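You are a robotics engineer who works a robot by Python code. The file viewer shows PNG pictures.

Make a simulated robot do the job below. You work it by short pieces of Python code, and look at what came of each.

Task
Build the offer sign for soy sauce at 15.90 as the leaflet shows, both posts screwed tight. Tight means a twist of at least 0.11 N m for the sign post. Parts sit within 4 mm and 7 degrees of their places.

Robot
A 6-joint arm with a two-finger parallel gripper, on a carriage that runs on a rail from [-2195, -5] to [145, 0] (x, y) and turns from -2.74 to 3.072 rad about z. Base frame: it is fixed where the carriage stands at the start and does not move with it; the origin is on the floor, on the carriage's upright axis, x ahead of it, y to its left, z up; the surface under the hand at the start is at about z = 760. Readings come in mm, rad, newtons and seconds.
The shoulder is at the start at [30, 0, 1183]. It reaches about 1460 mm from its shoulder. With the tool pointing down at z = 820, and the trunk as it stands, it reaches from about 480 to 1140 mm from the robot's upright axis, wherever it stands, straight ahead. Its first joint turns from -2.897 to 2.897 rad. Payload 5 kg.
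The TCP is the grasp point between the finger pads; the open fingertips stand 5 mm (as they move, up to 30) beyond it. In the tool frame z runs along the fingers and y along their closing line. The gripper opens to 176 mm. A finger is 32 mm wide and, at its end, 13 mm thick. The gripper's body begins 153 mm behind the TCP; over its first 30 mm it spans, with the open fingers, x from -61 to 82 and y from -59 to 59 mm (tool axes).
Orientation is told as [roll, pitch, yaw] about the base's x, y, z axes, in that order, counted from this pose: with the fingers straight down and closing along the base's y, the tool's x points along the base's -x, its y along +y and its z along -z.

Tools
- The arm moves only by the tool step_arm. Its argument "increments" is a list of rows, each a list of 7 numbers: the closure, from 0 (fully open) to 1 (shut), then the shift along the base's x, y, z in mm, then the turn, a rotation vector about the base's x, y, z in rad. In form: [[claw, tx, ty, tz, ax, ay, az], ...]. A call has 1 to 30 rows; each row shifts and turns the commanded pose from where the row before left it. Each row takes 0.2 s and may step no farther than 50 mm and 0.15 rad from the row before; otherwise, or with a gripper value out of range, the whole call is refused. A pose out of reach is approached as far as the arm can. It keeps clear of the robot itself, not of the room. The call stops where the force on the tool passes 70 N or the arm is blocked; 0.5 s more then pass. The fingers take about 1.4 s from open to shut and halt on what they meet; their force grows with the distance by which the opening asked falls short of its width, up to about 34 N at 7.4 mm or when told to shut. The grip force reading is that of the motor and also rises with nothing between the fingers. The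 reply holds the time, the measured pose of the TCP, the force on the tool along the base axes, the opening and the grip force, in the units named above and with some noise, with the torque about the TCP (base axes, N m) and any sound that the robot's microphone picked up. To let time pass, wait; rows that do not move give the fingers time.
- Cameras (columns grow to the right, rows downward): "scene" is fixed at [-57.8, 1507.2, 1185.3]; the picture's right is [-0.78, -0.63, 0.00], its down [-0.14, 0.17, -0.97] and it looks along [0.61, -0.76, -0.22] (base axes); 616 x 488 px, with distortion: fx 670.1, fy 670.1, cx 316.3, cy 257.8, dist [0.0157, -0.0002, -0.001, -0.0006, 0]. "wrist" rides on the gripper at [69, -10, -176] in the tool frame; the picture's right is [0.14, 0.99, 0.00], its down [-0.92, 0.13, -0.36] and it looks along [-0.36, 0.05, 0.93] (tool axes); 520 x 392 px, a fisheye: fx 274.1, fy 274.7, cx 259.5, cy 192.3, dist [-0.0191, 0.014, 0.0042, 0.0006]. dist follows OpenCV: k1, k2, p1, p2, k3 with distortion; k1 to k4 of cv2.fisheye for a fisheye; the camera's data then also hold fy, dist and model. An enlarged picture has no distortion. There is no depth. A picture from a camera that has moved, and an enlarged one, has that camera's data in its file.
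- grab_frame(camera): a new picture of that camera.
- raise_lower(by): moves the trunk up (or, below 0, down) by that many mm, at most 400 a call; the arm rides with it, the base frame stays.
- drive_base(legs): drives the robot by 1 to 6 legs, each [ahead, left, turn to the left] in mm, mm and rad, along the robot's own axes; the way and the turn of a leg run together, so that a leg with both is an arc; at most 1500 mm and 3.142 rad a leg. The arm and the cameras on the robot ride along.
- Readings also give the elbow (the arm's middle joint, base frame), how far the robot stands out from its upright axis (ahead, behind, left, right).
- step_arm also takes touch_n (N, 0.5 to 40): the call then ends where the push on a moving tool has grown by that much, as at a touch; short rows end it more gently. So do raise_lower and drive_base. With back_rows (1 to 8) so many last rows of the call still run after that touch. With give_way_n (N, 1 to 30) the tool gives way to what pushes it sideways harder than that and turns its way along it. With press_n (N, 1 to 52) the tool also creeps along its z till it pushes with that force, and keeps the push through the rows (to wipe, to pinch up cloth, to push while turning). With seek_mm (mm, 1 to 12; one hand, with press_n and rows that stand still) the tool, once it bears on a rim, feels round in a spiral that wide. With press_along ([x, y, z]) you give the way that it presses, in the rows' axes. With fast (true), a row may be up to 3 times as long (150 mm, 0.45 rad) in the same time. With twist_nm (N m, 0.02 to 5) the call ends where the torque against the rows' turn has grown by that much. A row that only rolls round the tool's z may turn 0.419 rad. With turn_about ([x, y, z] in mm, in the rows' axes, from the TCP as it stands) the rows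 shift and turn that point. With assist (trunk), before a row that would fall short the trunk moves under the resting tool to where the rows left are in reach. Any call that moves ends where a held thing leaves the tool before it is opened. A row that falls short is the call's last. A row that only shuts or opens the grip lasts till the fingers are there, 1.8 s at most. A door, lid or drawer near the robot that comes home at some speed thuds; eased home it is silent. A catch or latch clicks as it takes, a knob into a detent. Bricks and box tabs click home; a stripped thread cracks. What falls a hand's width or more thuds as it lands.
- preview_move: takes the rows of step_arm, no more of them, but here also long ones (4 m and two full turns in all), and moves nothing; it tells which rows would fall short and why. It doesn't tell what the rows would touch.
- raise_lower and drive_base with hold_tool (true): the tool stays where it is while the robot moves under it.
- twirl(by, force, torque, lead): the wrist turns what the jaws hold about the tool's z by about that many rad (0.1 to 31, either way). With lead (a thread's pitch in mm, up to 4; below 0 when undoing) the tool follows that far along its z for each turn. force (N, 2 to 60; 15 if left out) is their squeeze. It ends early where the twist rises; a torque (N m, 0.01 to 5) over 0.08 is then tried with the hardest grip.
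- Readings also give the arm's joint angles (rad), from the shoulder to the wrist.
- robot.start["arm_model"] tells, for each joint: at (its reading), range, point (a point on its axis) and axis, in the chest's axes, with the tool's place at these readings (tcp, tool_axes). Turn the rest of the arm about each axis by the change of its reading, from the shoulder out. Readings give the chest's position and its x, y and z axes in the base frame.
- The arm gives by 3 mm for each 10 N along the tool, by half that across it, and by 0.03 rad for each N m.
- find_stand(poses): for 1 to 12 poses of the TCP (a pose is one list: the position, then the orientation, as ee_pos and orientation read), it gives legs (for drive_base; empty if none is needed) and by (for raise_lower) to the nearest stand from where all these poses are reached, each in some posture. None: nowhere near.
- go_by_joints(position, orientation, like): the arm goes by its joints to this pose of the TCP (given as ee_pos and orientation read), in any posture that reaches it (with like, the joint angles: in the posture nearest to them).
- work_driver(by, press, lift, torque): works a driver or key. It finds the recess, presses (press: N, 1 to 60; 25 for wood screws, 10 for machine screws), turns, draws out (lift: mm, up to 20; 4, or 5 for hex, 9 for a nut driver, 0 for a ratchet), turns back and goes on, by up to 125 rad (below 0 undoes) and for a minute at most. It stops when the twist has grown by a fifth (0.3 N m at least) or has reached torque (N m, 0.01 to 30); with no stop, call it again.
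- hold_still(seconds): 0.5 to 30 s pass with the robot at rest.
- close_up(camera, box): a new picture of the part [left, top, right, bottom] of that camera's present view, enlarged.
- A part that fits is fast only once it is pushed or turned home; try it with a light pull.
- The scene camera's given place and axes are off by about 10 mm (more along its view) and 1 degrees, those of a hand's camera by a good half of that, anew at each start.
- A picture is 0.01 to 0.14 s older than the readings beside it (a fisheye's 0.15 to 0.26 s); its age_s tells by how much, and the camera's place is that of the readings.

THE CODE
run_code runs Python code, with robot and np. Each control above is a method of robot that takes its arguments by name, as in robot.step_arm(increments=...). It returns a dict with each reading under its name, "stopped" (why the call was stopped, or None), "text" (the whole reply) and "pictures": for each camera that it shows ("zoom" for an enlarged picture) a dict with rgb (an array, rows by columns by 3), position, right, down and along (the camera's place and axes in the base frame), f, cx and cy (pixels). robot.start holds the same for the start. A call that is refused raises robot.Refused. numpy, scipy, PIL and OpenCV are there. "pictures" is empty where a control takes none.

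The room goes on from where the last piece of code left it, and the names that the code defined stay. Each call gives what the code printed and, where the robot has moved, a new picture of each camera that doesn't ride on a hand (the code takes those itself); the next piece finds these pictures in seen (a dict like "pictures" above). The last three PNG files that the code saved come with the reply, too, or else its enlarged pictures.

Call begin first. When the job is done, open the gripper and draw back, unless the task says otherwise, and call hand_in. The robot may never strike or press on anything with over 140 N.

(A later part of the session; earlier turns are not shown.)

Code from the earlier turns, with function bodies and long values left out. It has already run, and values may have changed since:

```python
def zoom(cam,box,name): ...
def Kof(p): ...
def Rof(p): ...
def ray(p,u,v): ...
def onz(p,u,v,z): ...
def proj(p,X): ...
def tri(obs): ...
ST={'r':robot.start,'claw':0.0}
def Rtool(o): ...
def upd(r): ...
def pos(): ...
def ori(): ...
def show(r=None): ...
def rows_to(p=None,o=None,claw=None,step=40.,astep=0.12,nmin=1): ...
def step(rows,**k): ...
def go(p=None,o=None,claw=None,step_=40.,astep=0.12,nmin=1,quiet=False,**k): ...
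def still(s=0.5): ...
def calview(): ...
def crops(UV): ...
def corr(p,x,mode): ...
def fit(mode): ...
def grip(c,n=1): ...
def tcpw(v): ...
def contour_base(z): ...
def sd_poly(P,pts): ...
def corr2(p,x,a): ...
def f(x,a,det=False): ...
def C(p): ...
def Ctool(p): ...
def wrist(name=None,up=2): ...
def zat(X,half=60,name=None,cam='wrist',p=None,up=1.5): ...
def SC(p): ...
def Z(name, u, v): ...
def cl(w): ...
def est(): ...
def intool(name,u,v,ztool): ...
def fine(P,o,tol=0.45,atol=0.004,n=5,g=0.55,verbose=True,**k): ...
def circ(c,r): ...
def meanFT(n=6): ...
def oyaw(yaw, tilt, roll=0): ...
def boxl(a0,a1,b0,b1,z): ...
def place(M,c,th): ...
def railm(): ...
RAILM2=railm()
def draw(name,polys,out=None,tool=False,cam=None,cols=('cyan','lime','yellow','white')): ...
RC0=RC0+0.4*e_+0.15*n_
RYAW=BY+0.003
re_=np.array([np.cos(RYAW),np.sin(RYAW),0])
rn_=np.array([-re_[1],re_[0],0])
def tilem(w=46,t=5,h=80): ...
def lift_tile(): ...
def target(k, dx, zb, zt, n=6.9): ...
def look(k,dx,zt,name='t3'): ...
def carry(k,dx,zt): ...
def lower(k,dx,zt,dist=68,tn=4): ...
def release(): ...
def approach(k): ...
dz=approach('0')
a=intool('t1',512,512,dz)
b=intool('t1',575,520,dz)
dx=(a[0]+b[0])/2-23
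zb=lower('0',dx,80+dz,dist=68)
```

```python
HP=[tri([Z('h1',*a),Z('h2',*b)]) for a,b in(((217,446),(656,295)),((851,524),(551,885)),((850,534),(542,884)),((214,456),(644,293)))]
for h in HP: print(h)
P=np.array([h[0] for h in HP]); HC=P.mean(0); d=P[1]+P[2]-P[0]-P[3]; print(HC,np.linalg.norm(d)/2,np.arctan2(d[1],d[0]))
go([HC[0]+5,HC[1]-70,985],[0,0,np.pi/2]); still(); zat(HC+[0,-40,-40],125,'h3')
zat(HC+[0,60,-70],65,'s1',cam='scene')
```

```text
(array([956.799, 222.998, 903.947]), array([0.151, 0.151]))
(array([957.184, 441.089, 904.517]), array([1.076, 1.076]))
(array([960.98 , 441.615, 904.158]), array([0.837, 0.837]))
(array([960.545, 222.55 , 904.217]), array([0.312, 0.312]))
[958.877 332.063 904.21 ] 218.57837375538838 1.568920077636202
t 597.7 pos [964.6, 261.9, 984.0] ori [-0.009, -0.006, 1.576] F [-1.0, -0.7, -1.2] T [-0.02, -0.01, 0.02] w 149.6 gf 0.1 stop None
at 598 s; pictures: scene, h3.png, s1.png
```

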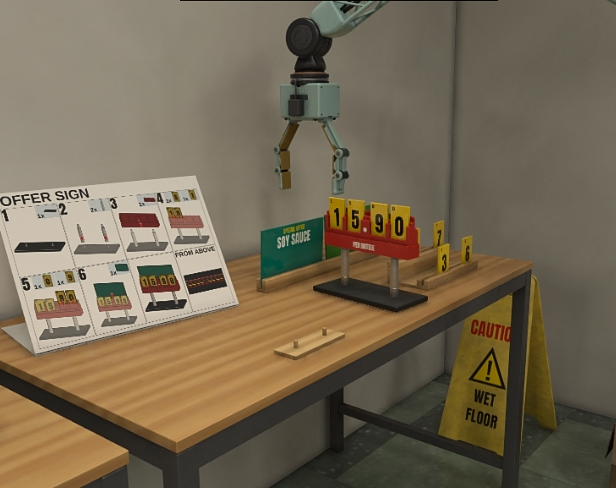

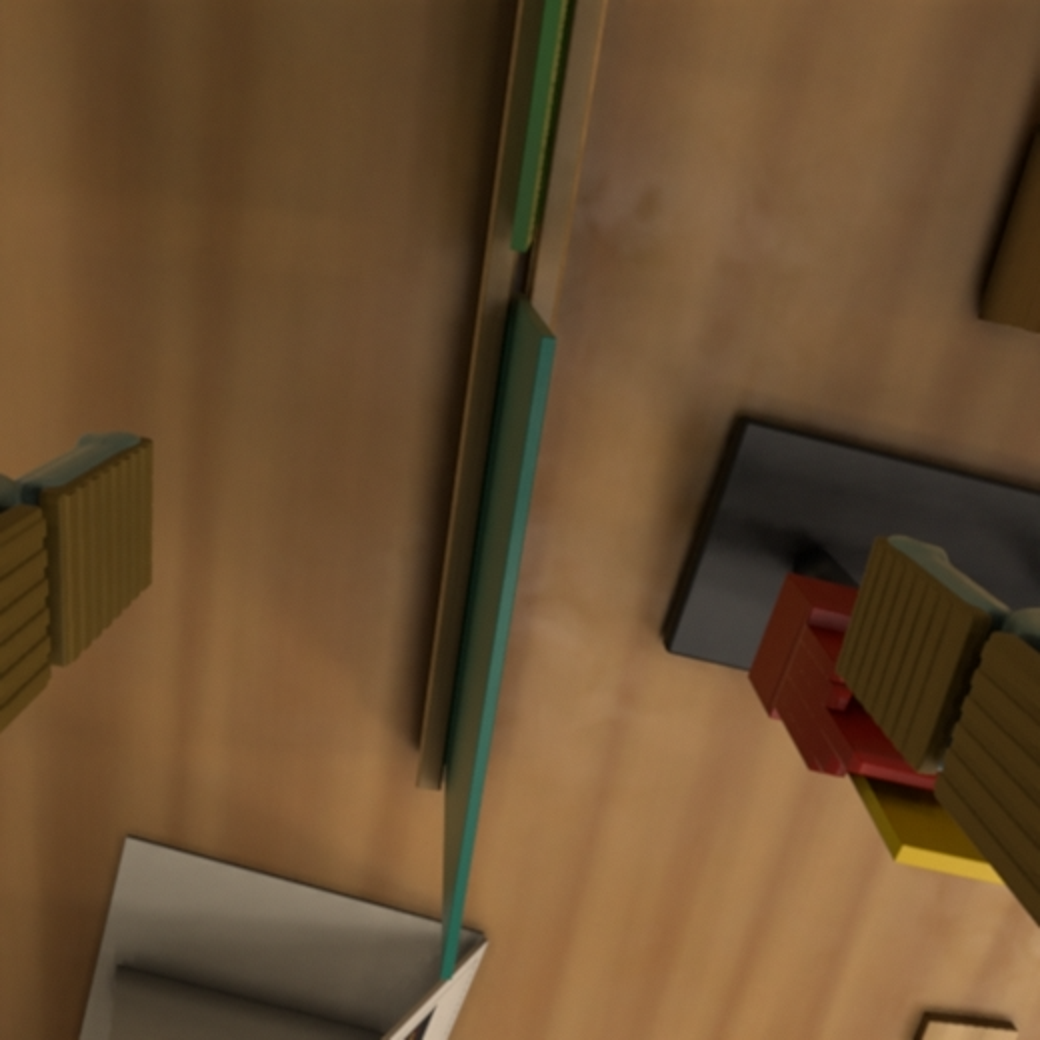

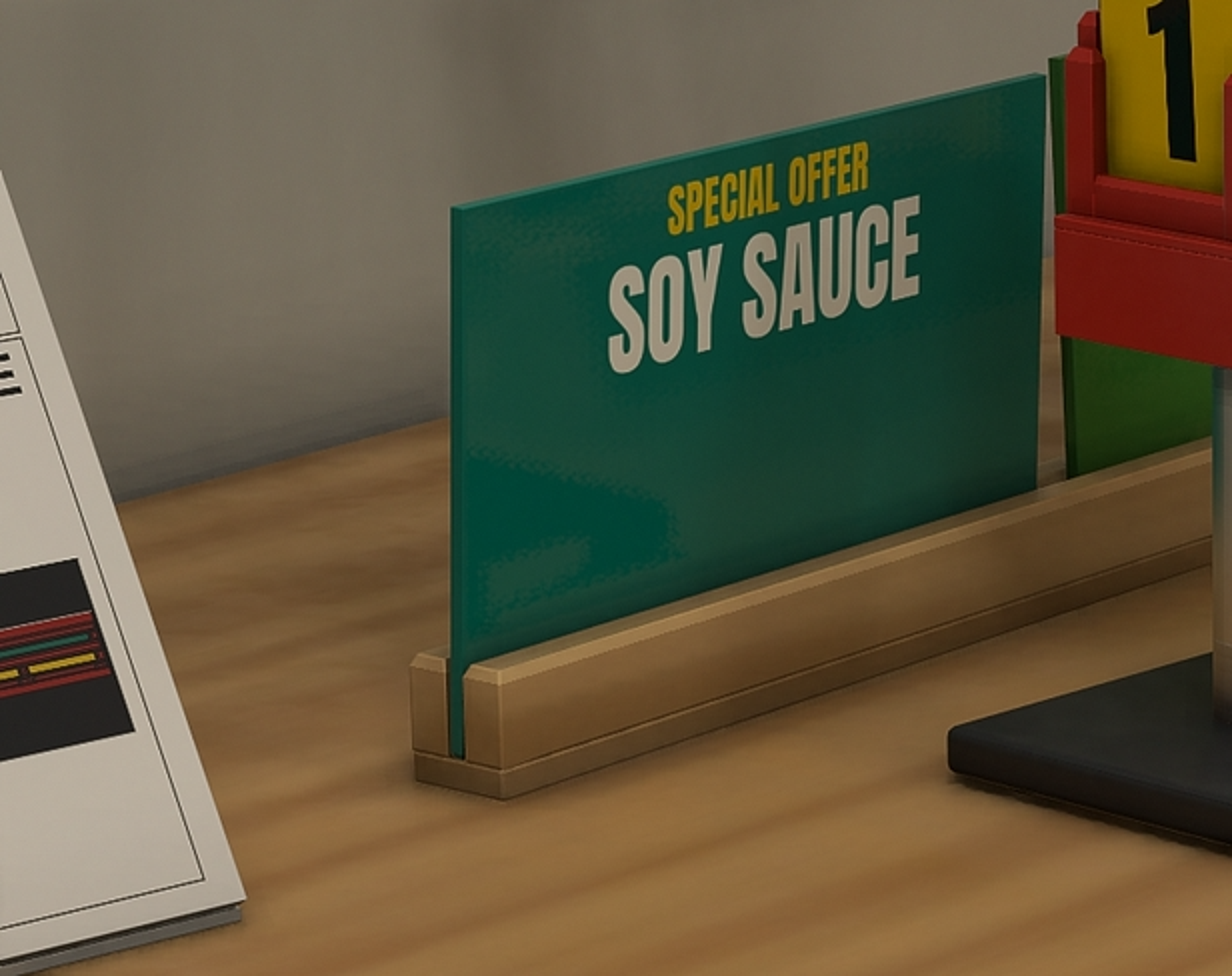

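```python
HP=[tri([Z('h1',*a),Z('h2',*b),Z('h3',*c)]) for a,b,c in(((217,446),(656,295),(555,338)),((851,524),(551,885),(451,979)),((850,534),(542,884),(441,978)),((214,456),(644,293),(542,336)))]
for h in HP: print(h)
P=np.array([h[0] for h in HP]); HC=P.mean(0); d=P[1]+P[2]-P[0]-P[3]; print(HC,np.linalg.norm(d)/2,np.arctan2(d[1],d[0]))
print('vinegar top',onz(*Z('h2',627,214),904.2),onz(*Z('h3',519,250),904.2))
print('slot',onz(*Z('h3',523,272),790),onz(*Z('h2',606,298),790),'card at holder top',onz(*Z('h3',513,303),790),onz(*Z('h2',594,325),790))
go([962,HC[1],985],[0,0,np.pi/2],claw=cl(36)); go([962,HC[1],950],[0,0,np.pi/2]); still()
zat(HC+[0,-85,-60],70,'h4')
```

```text
(array([957.289, 222.86 , 903.157]), array([0.116, 0.643, 0.735]))
(array([957.655, 441.419, 904.153]), array([1.343, 0.944, 0.814]))
(array([961.33 , 441.861, 903.879]), array([1.028, 0.74 , 0.592]))
(array([960.925, 222.591, 903.896]), array([0.551, 0.381, 0.674]))
[959.3   332.183 903.771] 218.91543232253272 1.5690349411761602
vinegar top [969.87  202.506 904.2  ] [970.787 202.458 904.2  ]
slot [965.454 213.285 790.   ] [963.964 211.088 790.   ] card at holder top [967.501 224.777 790.   ] [967.435 222.403 790.   ]
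t 599.5 pos [960.8, 331.8, 985.0] ori [0.003, 0.003, 1.567] F [0.0, 0.9, -0.9] T [-0.08, -0.06, 0.02] w 35.8 gf 0.1 stop None
t 600.1 pos [962.7, 331.7, 951.9] ori [0.005, 0.001, 1.567] F [-0.3, -0.8, 0.4] T [0.04, -0.07, 0.05] w 35.8 gf 0.0 stop None
at 601 s; pictures: scene, h4.png
```

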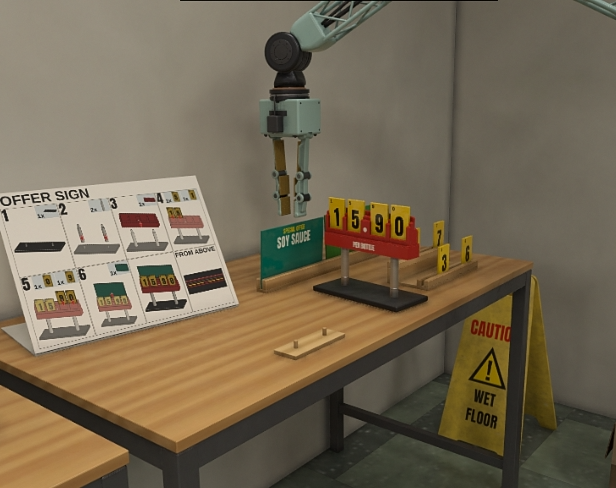

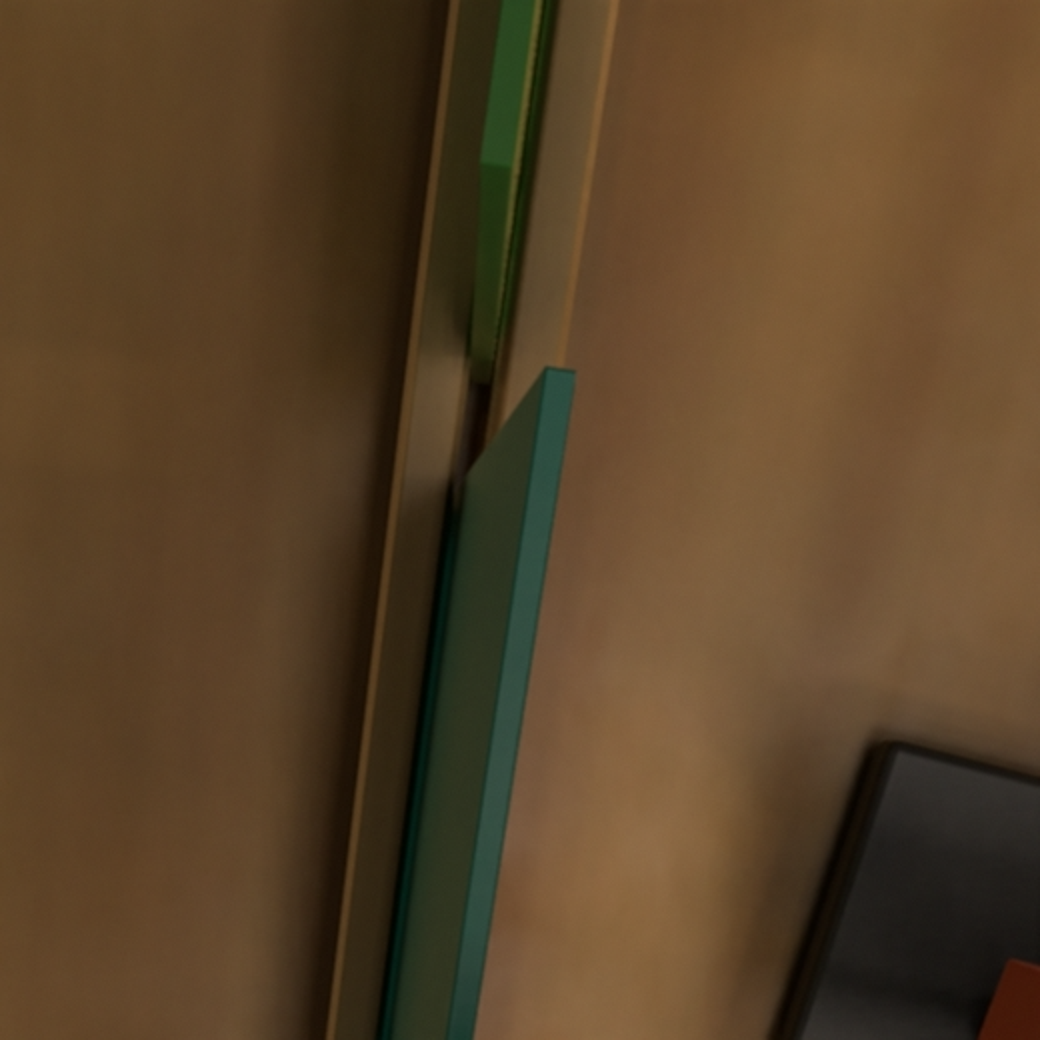

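```python
print(onz(*Z('h4',476,420),790), onz(*Z('h4',546,367),904),onz(*Z('h4',576,370),904))
HG=np.array([964.7,332.2,896.]); HY=1.571
r=go(HG,[0,0,HY],step_=10,touch_n=4); assert not r['stopped']; still()
print(fine(HG,[0,0,HY],n=4,tol=0.6,atol=0.003))
grip(cl(22)); grip(cl(16)); show(); grip(cl(11)); grip(cl(7)); show(); grip(1.0); r=still(); show(); print(r.get('mean force'),est())
HGE=est()
zat(HC+[0,-70,-40],100,'h5')
zat(HC+[0,60,-60],65,'s1',cam='scene')
```

```text
[964.942 211.191 790.   ] [960.845 222.074 904.   ] [957.002 221.909 904.   ]
t 603.2 pos [964.0, 332.1, 896.3] ori [-0.003, -0.002, 1.576] F [0.2, -0.5, -0.5] T [0.0, -0.02, 0.0] w 35.8 gf 0.1 stop None
  err [ 0.888  0.09  -0.3  ] [-0.003  0.005 -0.005]
  err [ 0.892  0.03  -0.3  ] [-0.003  0.005 -0.005]
  err [-0.067 -1.61   1.522] [ 0.003 -0.002  0.004]
  err [-0.221 -0.183  0.07 ] [ 0.002 -0.002  0.005]
(array([964.878, 332.247, 895.664]), array([-0.006, -0.003,  1.576]))
t 608.6 pos [964.8, 332.8, 896.0] ori [-0.006, -0.003, 1.577] F [0.6, 0.3, -0.5] T [0.03, -0.03, 0.03] w 15.7 gf 0.1 stop None
t 610.4 pos [964.9, 332.8, 896.0] ori [-0.006, -0.003, 1.577] F [0.5, -0.5, 0.4] T [-0.01, 0.01, 0.0] w 6.6 gf 0.1 stop None
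t 611.5 pos [964.8, 332.8, 895.9] ori [-0.006, -0.003, 1.575] F [0.0, 0.4, -0.5] T [0.03, 0.0, 0.01] w 4.0 gf 29.4 stop None
[0.04, -0.22, 0.04] (array([964.893, 332.209, 895.564]), array([-0.006, -0.003,  1.575]))
at 612 s; pictures: scene, h5.png, s1.png
```

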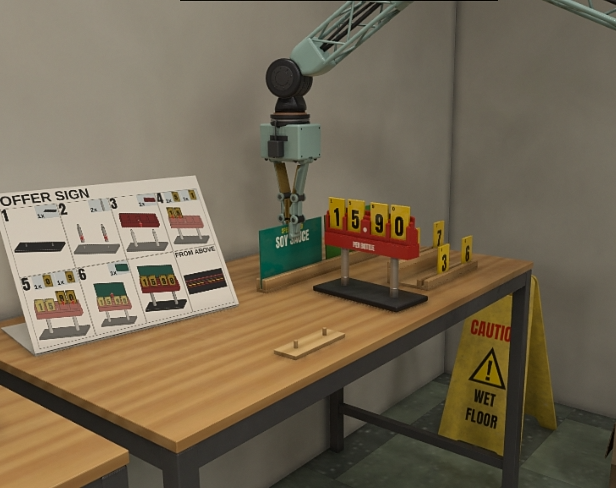

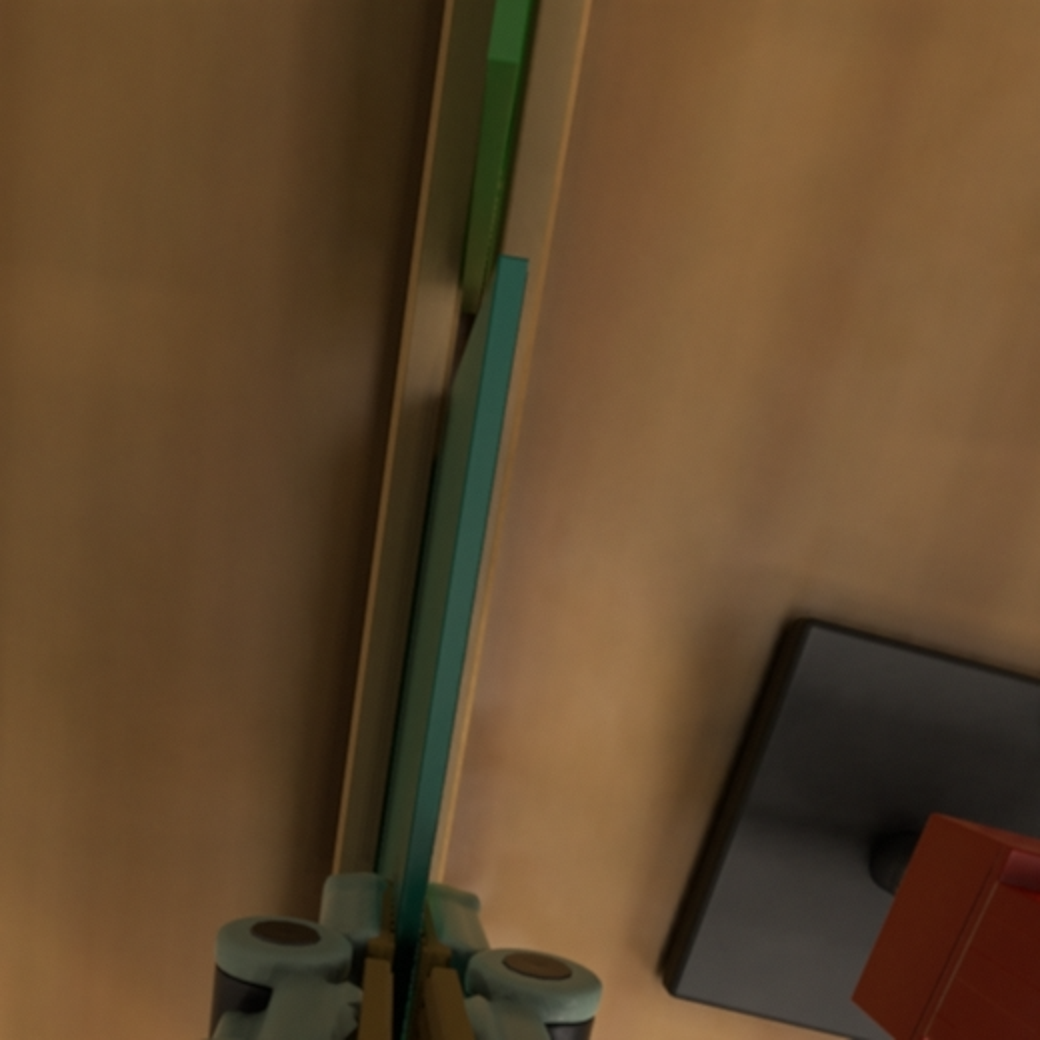

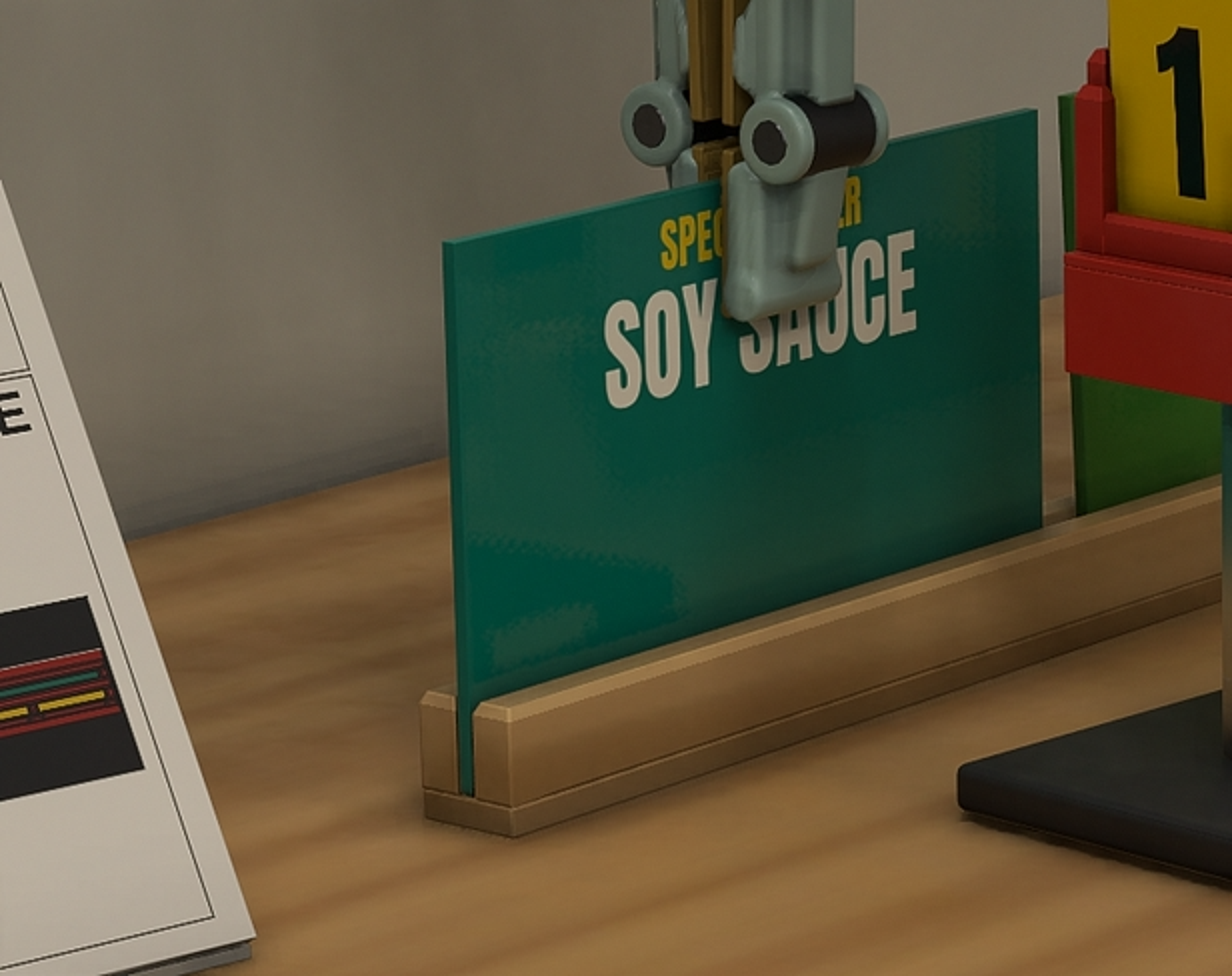

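```python
print(intool('h5',499,256,-8.3),intool('h5',529,259,-8.3))
r=step([[1,0,0,3,0,0,0]]*12,touch_n=6); show(); assert not r['stopped']
go([960,332,1130],None,step_=25); r=still(); print(r.get('mean force'))
HT=RC0-6.1*rn_; HT[2]=0
go(HT+[0,0,1130],[0,-0.003,RYAW],step_=25,astep=0.1); still()
print(fine(HT+[0,0,1130],[0,-0.003,RYAW],n=2))
def cardm(dx,zt=-8.3,w=218.8,h=138): return [m*[1,1,-1]+[dx,0,zt] for m in tilem(w,4,h)]
zat(tcpw([100,0,80]),70,'h6'); e,eo=est()
draw('h6',place(RAILM2[1:3]+RAILM2[8:],RC0,RYAW)+[m@Rtool(eo).T+e for m in cardm(0)],cols=('cyan',)*4+('lime',)*2)
zat(RC0+[0,0,170],90,'s1',cam='scene')
```

```text
[109.848  -1.905  -8.3  ] [110.041   2.107  -8.3  ]
t 614.3 pos [966.4, 331.8, 931.8] ori [-0.006, -0.003, 1.577] F [0.6, 0.2, -0.9] T [-0.02, 0.03, -0.01] w 4.0 gf 29.2 stop None
t 616.3 pos [960.4, 333.3, 1131.3] ori [-0.006, -0.003, 1.577] F [-0.6, 0.3, -1.2] T [-0.03, 0.03, -0.05] w 4.0 gf 29.7 stop None
[-0.04, -0.24, -0.97]
t 620.6 pos [748.8, 314.9, 1129.9] ori [0.007, -0.004, -0.103] F [-0.6, 0.2, -0.3] T [-0.02, -0.01, -0.02] w 4.0 gf 29.2 stop None
  err [2.909 0.707 0.72 ] [-0.008 -0.001  0.002]
  err [ 0.397  1.147 -0.28 ] [0.    0.005 0.001]
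(array([ 752.879,  315.323, 1129.886]), array([ 0.002, -0.007, -0.102]))
at 623 s; pictures: scene, h6.png, s1.png
```

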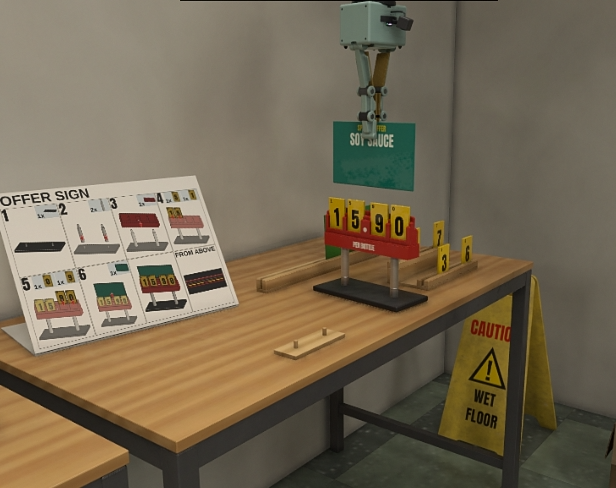

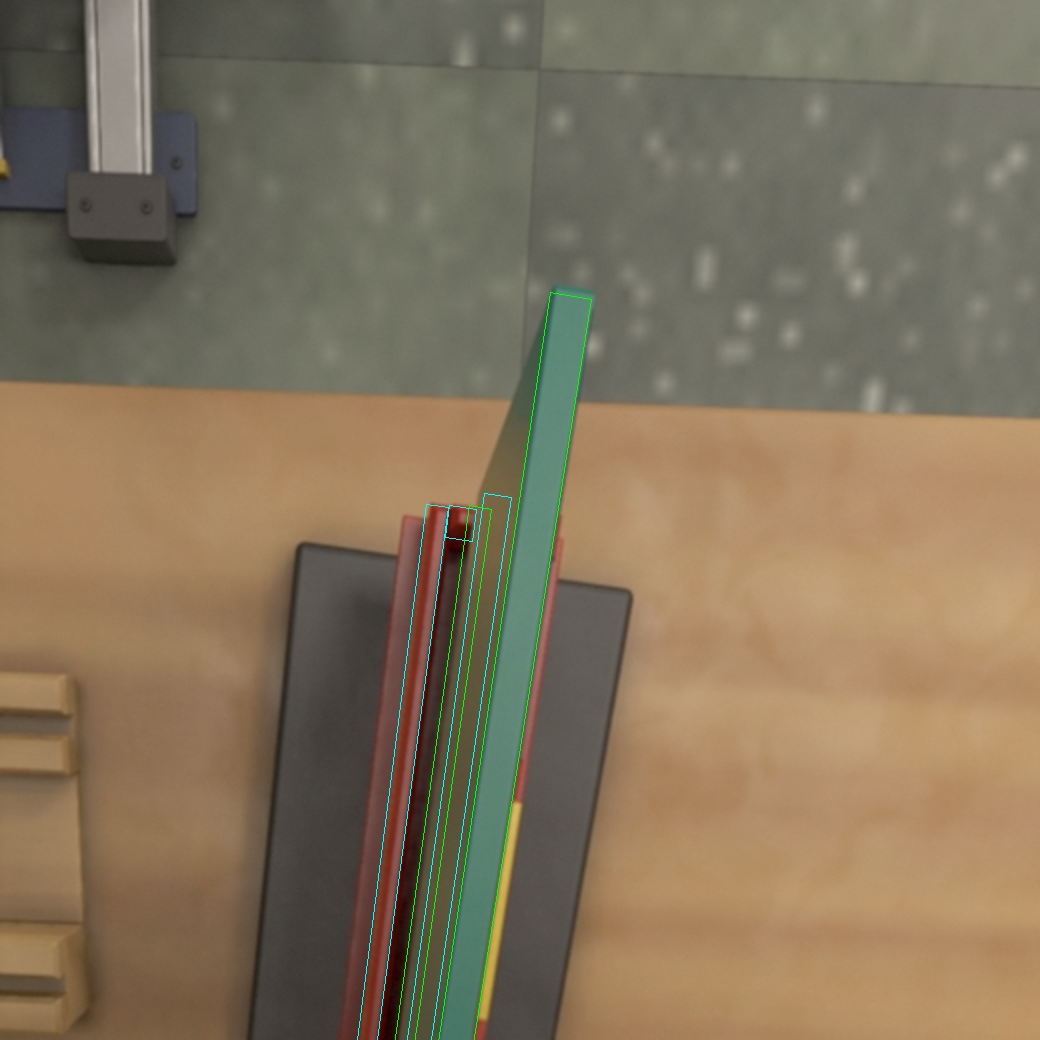

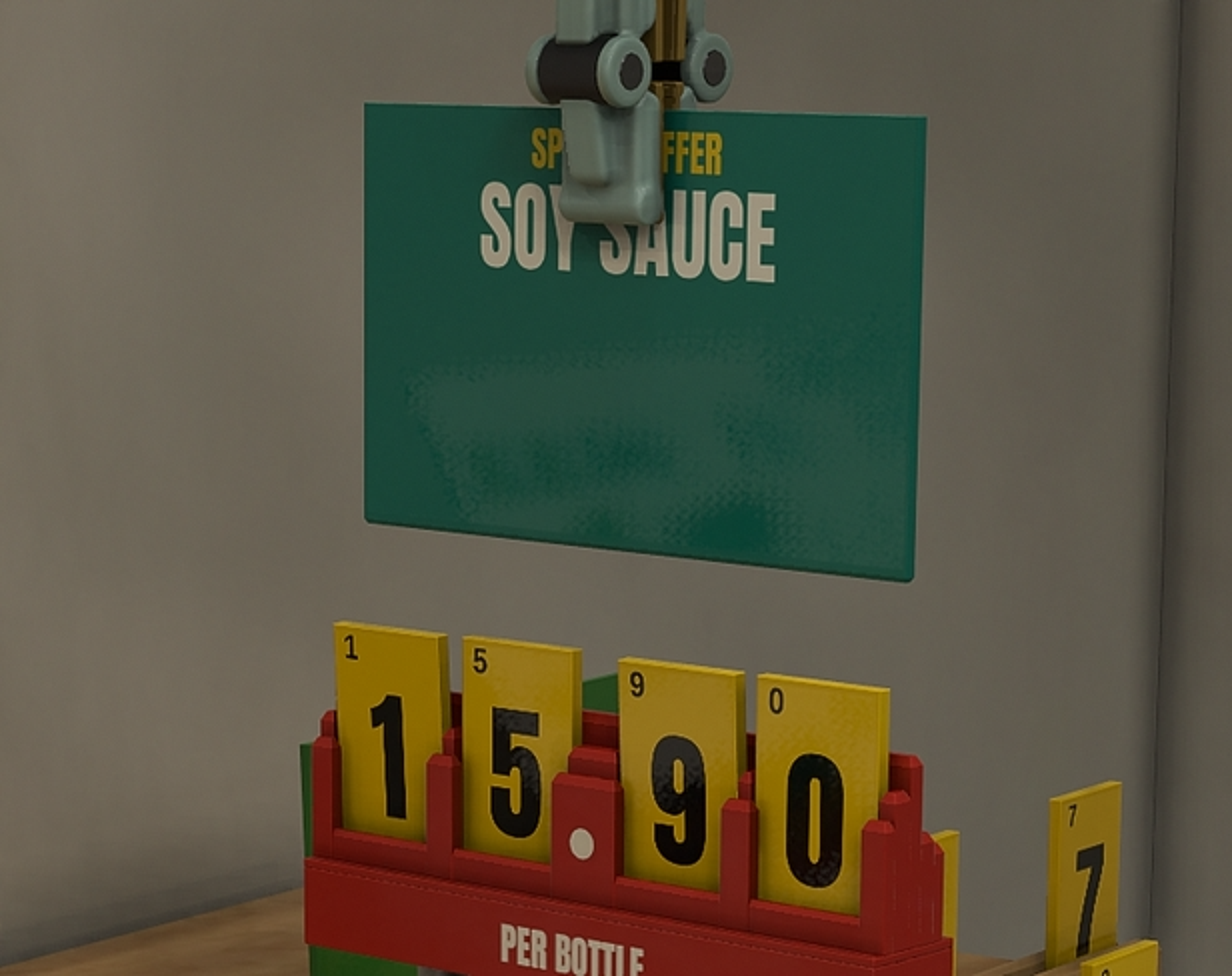

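```python
HO=[0,-0.002,RYAW]
def hlook(name='h6'):
    zat(tcpw([100,0,130]),44,name); e,eo=est(); Rt=Rtool(eo)
    draw(name,place(RAILM2[1:3]+RAILM2[8:],RC0,RYAW)+[m@Rt.T+e for m in cardm(0.3)[1:]],cols=('cyan',)*4+('lime',)*2)
    for sx in(109.4,-109.4):
        b=e+Rt@[sx+0.3,0,129.7]-RC0; print('end e,n,z',b@re_,b@rn_,b[2]+864)
    print(eo-HO)
P=HT-2.0*rn_+0.3*re_
go(P+[0,0,1110],HO,step_=10); still(); fine(P+[0,0,1110],HO,n=2)
r=go(P+[0,0,1066],HO,step_=4,touch_n=3); assert not r['stopped']
P=HT-0.2*rn_+0.3*re_
still(); fine(P+[0,0,1063],HO,n=4,atol=0.003,touch_n=3)
hlook()
zat(RC0+[0,0,70]-90*re_,52,'s1',cam='scene')
```

```text
t 624.0 pos [752.0, 312.7, 1110.4] ori [0.003, 0.005, -0.103] F [-0.4, -0.6, -1.7] T [0.05, -0.03, -0.01] w 4.0 gf 29.8 stop None
  err [0.124 0.672 0.69 ] [-0.002 -0.007  0.002]
  err [0.131 0.671 0.692] [-0.002 -0.007  0.002]
t 629.2 pos [751.9, 314.1, 1067.1] ori [0.001, -0.006, -0.092] F [-0.4, 0.4, -0.3] T [0.04, -0.02, 0.0] w 4.0 gf 29.4 stop None
  err [ 0.302  1.824 -2.985] [-0.     0.004 -0.008]
  err [ 0.026  0.238 -1.008] [ 0.007 -0.003 -0.001]
  err [0.303 0.414 0.545] [-0.006 -0.002  0.002]
  err [ 1.089  0.319 -0.369] [0.001 0.003 0.001]
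end e,n,z -109.82300678647049 -6.802991177308618 933.1647889221314
end e,n,z 108.97356837351997 -6.99855270043808 934.3732813504529
[-0.    -0.004 -0.001]
at 634 s; pictures: scene, h6.png, s1.png
```

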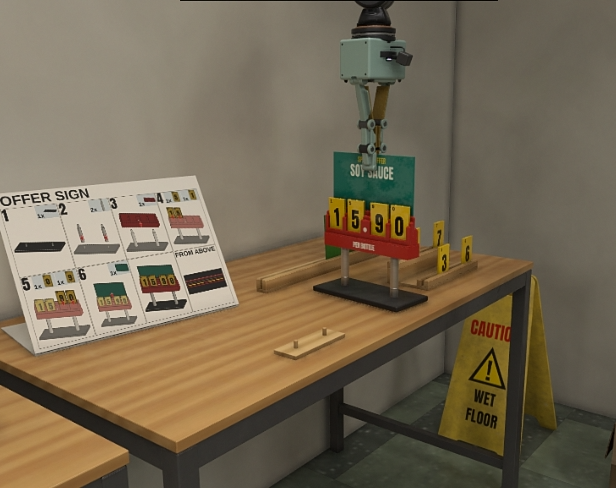

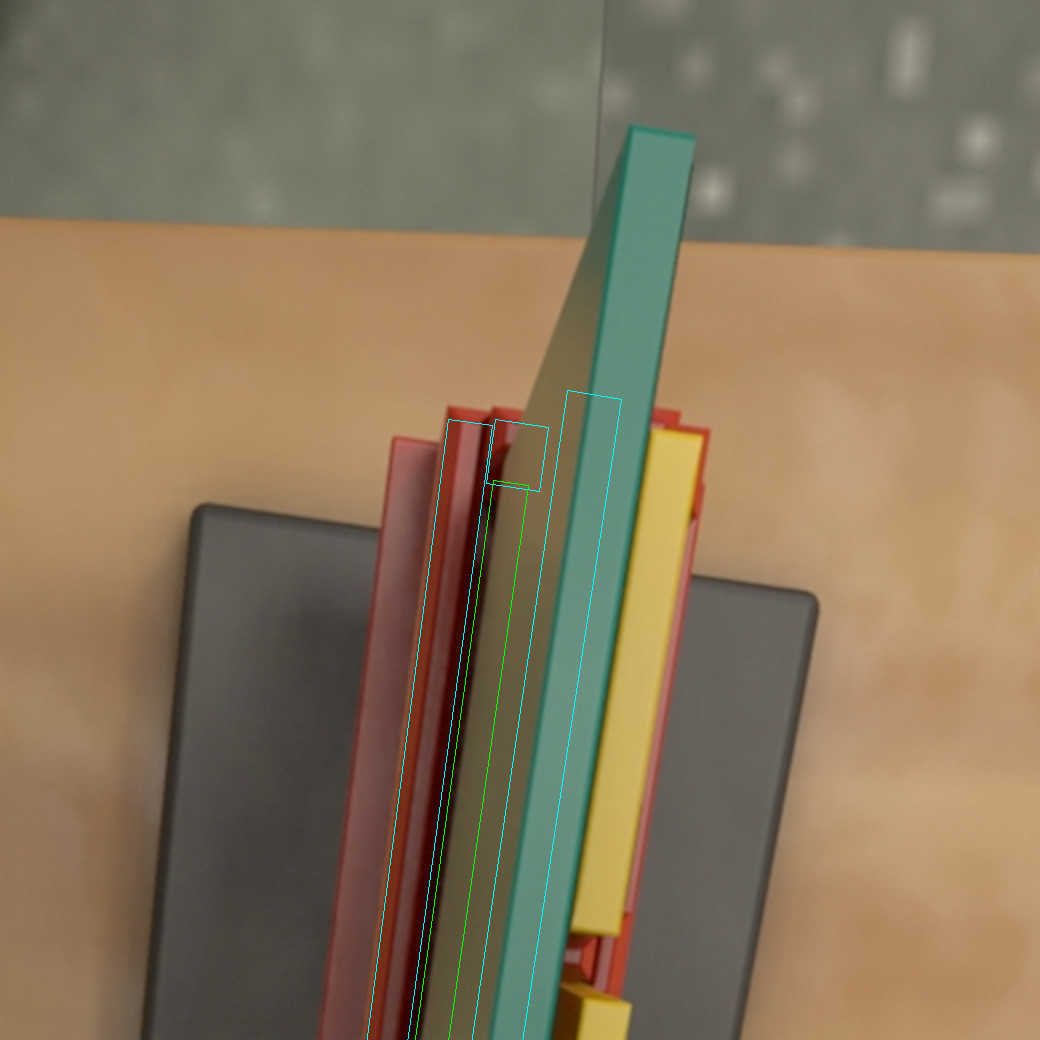

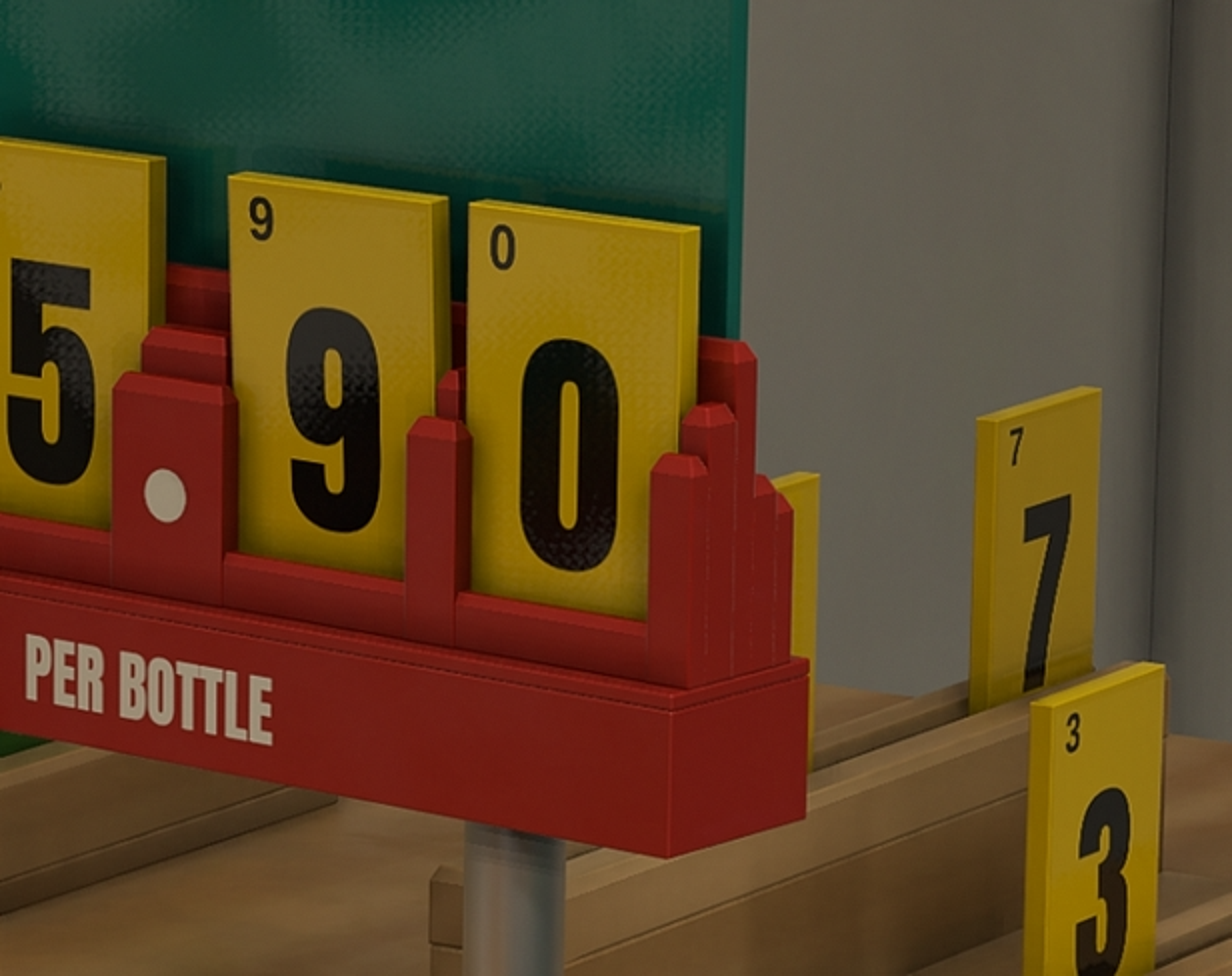

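```python
step([[1,*((-0.5*re_)[:2]),-1,0,0.001,0]])
r=step([[1,0,0,-1.5,0,0,0]]*30,touch_n=4); show(); r=still(); print(r.get('mean force'),r['torque'])
hlook()
zat(RC0+[0,0,80],75,'s1',cam='scene')
```

```text
t 640.7 pos [753.3, 314.1, 1021.5] ori [-0.002, -0.004, -0.101] F [0.3, 0.2, 0.1] T [0.0, 0.08, 0.01] w 4.0 gf 29.0 stop stopped in row 30: the force on the tool changed by as much as was asked; the commanded pose now lies on the row's line, as far along as the tool got
[-0.12, -0.27, 0.12] [0.0, -0.03, 0.01]
end e,n,z -108.20169912400704 -7.08649667710877 891.4834878007262
end e,n,z 110.596898207404 -7.086626186855885 892.2669453874886
[-0.002 -0.002 -0.   ]
at 641 s; pictures: scene, h6.png, s1.png
```

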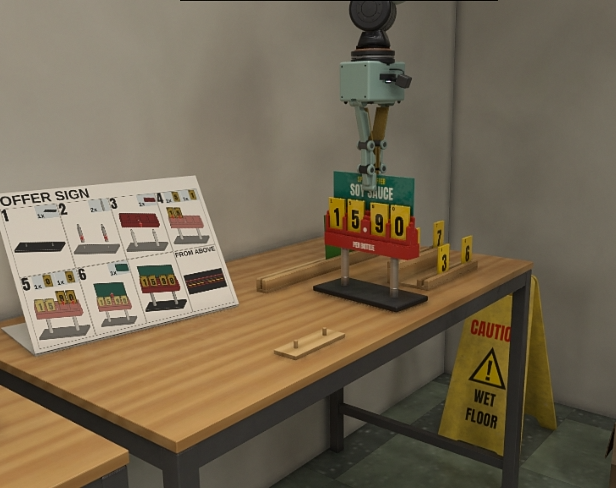

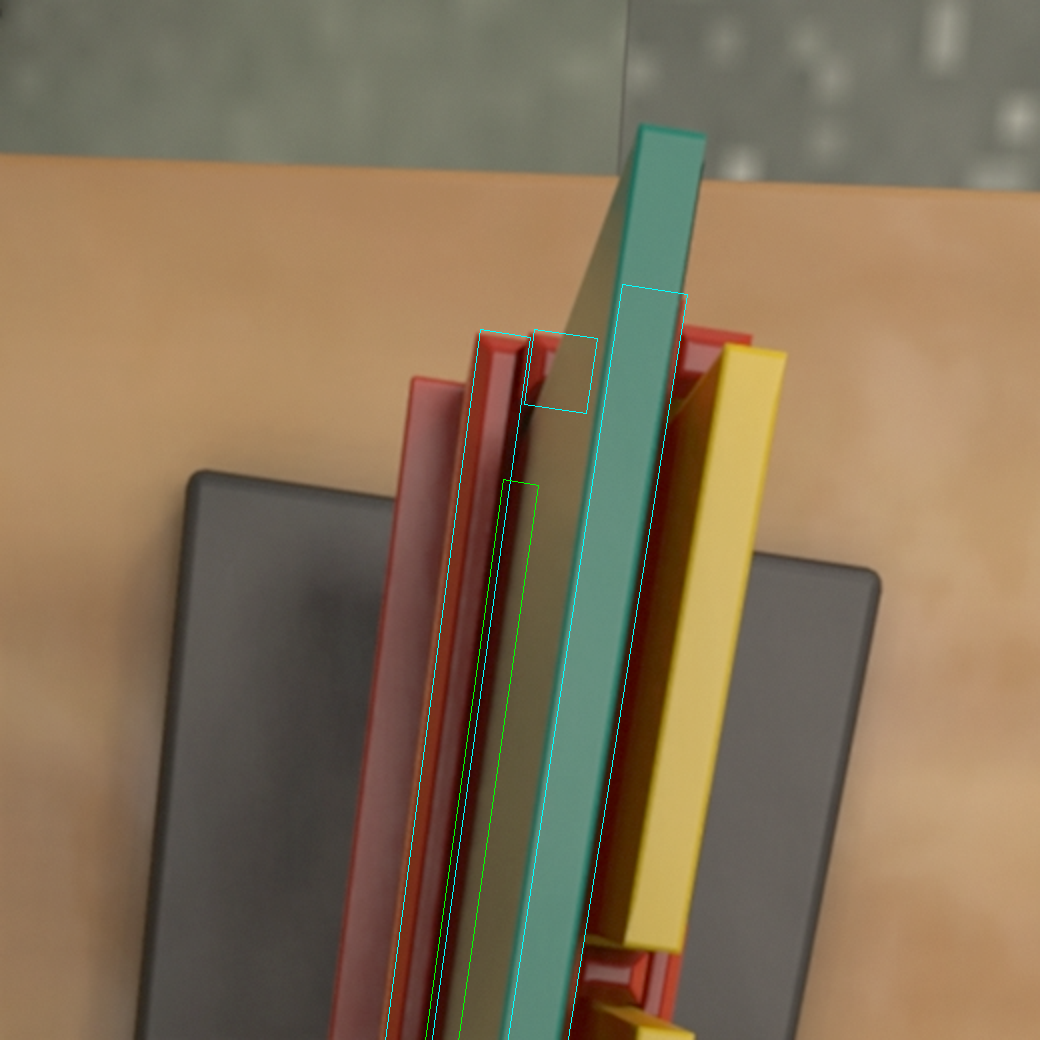

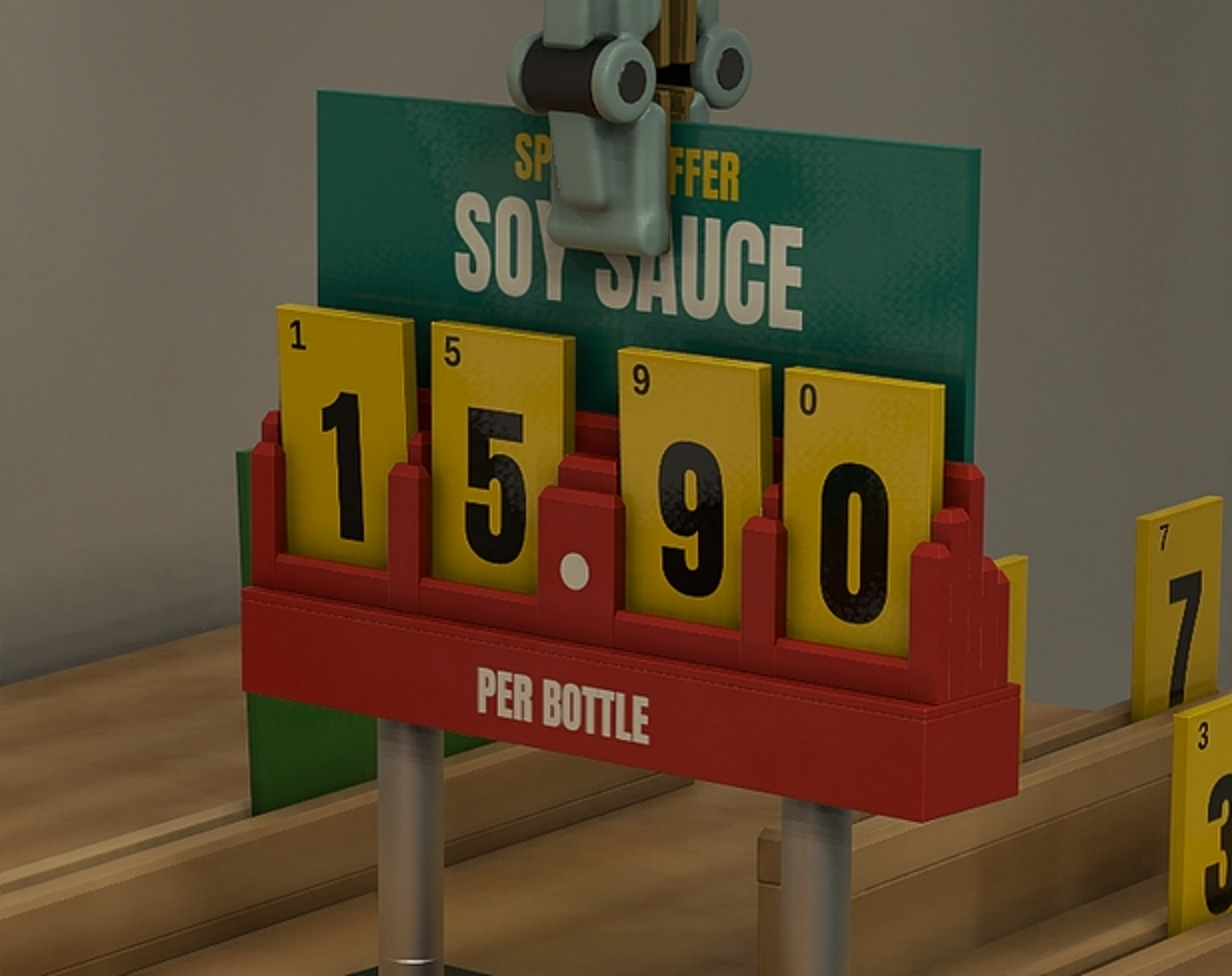

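```python
grip(cl(12)); still(); show()
zat(RC0+[0,0,120]-100*re_,52,'s1',cam='scene')
c=ST['claw']
r=step([[c,*(0.65*rn_[:2]),0,0,0,0]]*10,touch_n=2); show(); r=still(1.0); print(r.get('mean force'))
hlook()
zat(RC0+[0,0,120]-100*re_,52,'s2',cam='scene')
```

```text
t 642.6 pos [753.2, 314.2, 1021.5] ori [-0.002, -0.004, -0.101] F [-0.4, 0.2, -0.6] T [0.06, -0.01, 0.0] w 12.2 gf 0.1 stop None
t 644.8 pos [752.4, 321.1, 1021.1] ori [-0.002, -0.004, -0.101] F [0.0, -0.1, -0.3] T [0.01, 0.0, 0.03] w 12.2 gf 0.0 stop None
[-0.18, -0.11, -0.18]
end e,n,z -109.35285617583914 -0.2854992883063988 890.9462214649757
end e,n,z 109.44541003333761 -0.2937839405741737 891.8172181485406
[-0.002 -0.002 -0.   ]
at 646 s; pictures: scene, s1.png, h6.png, s2.png
```

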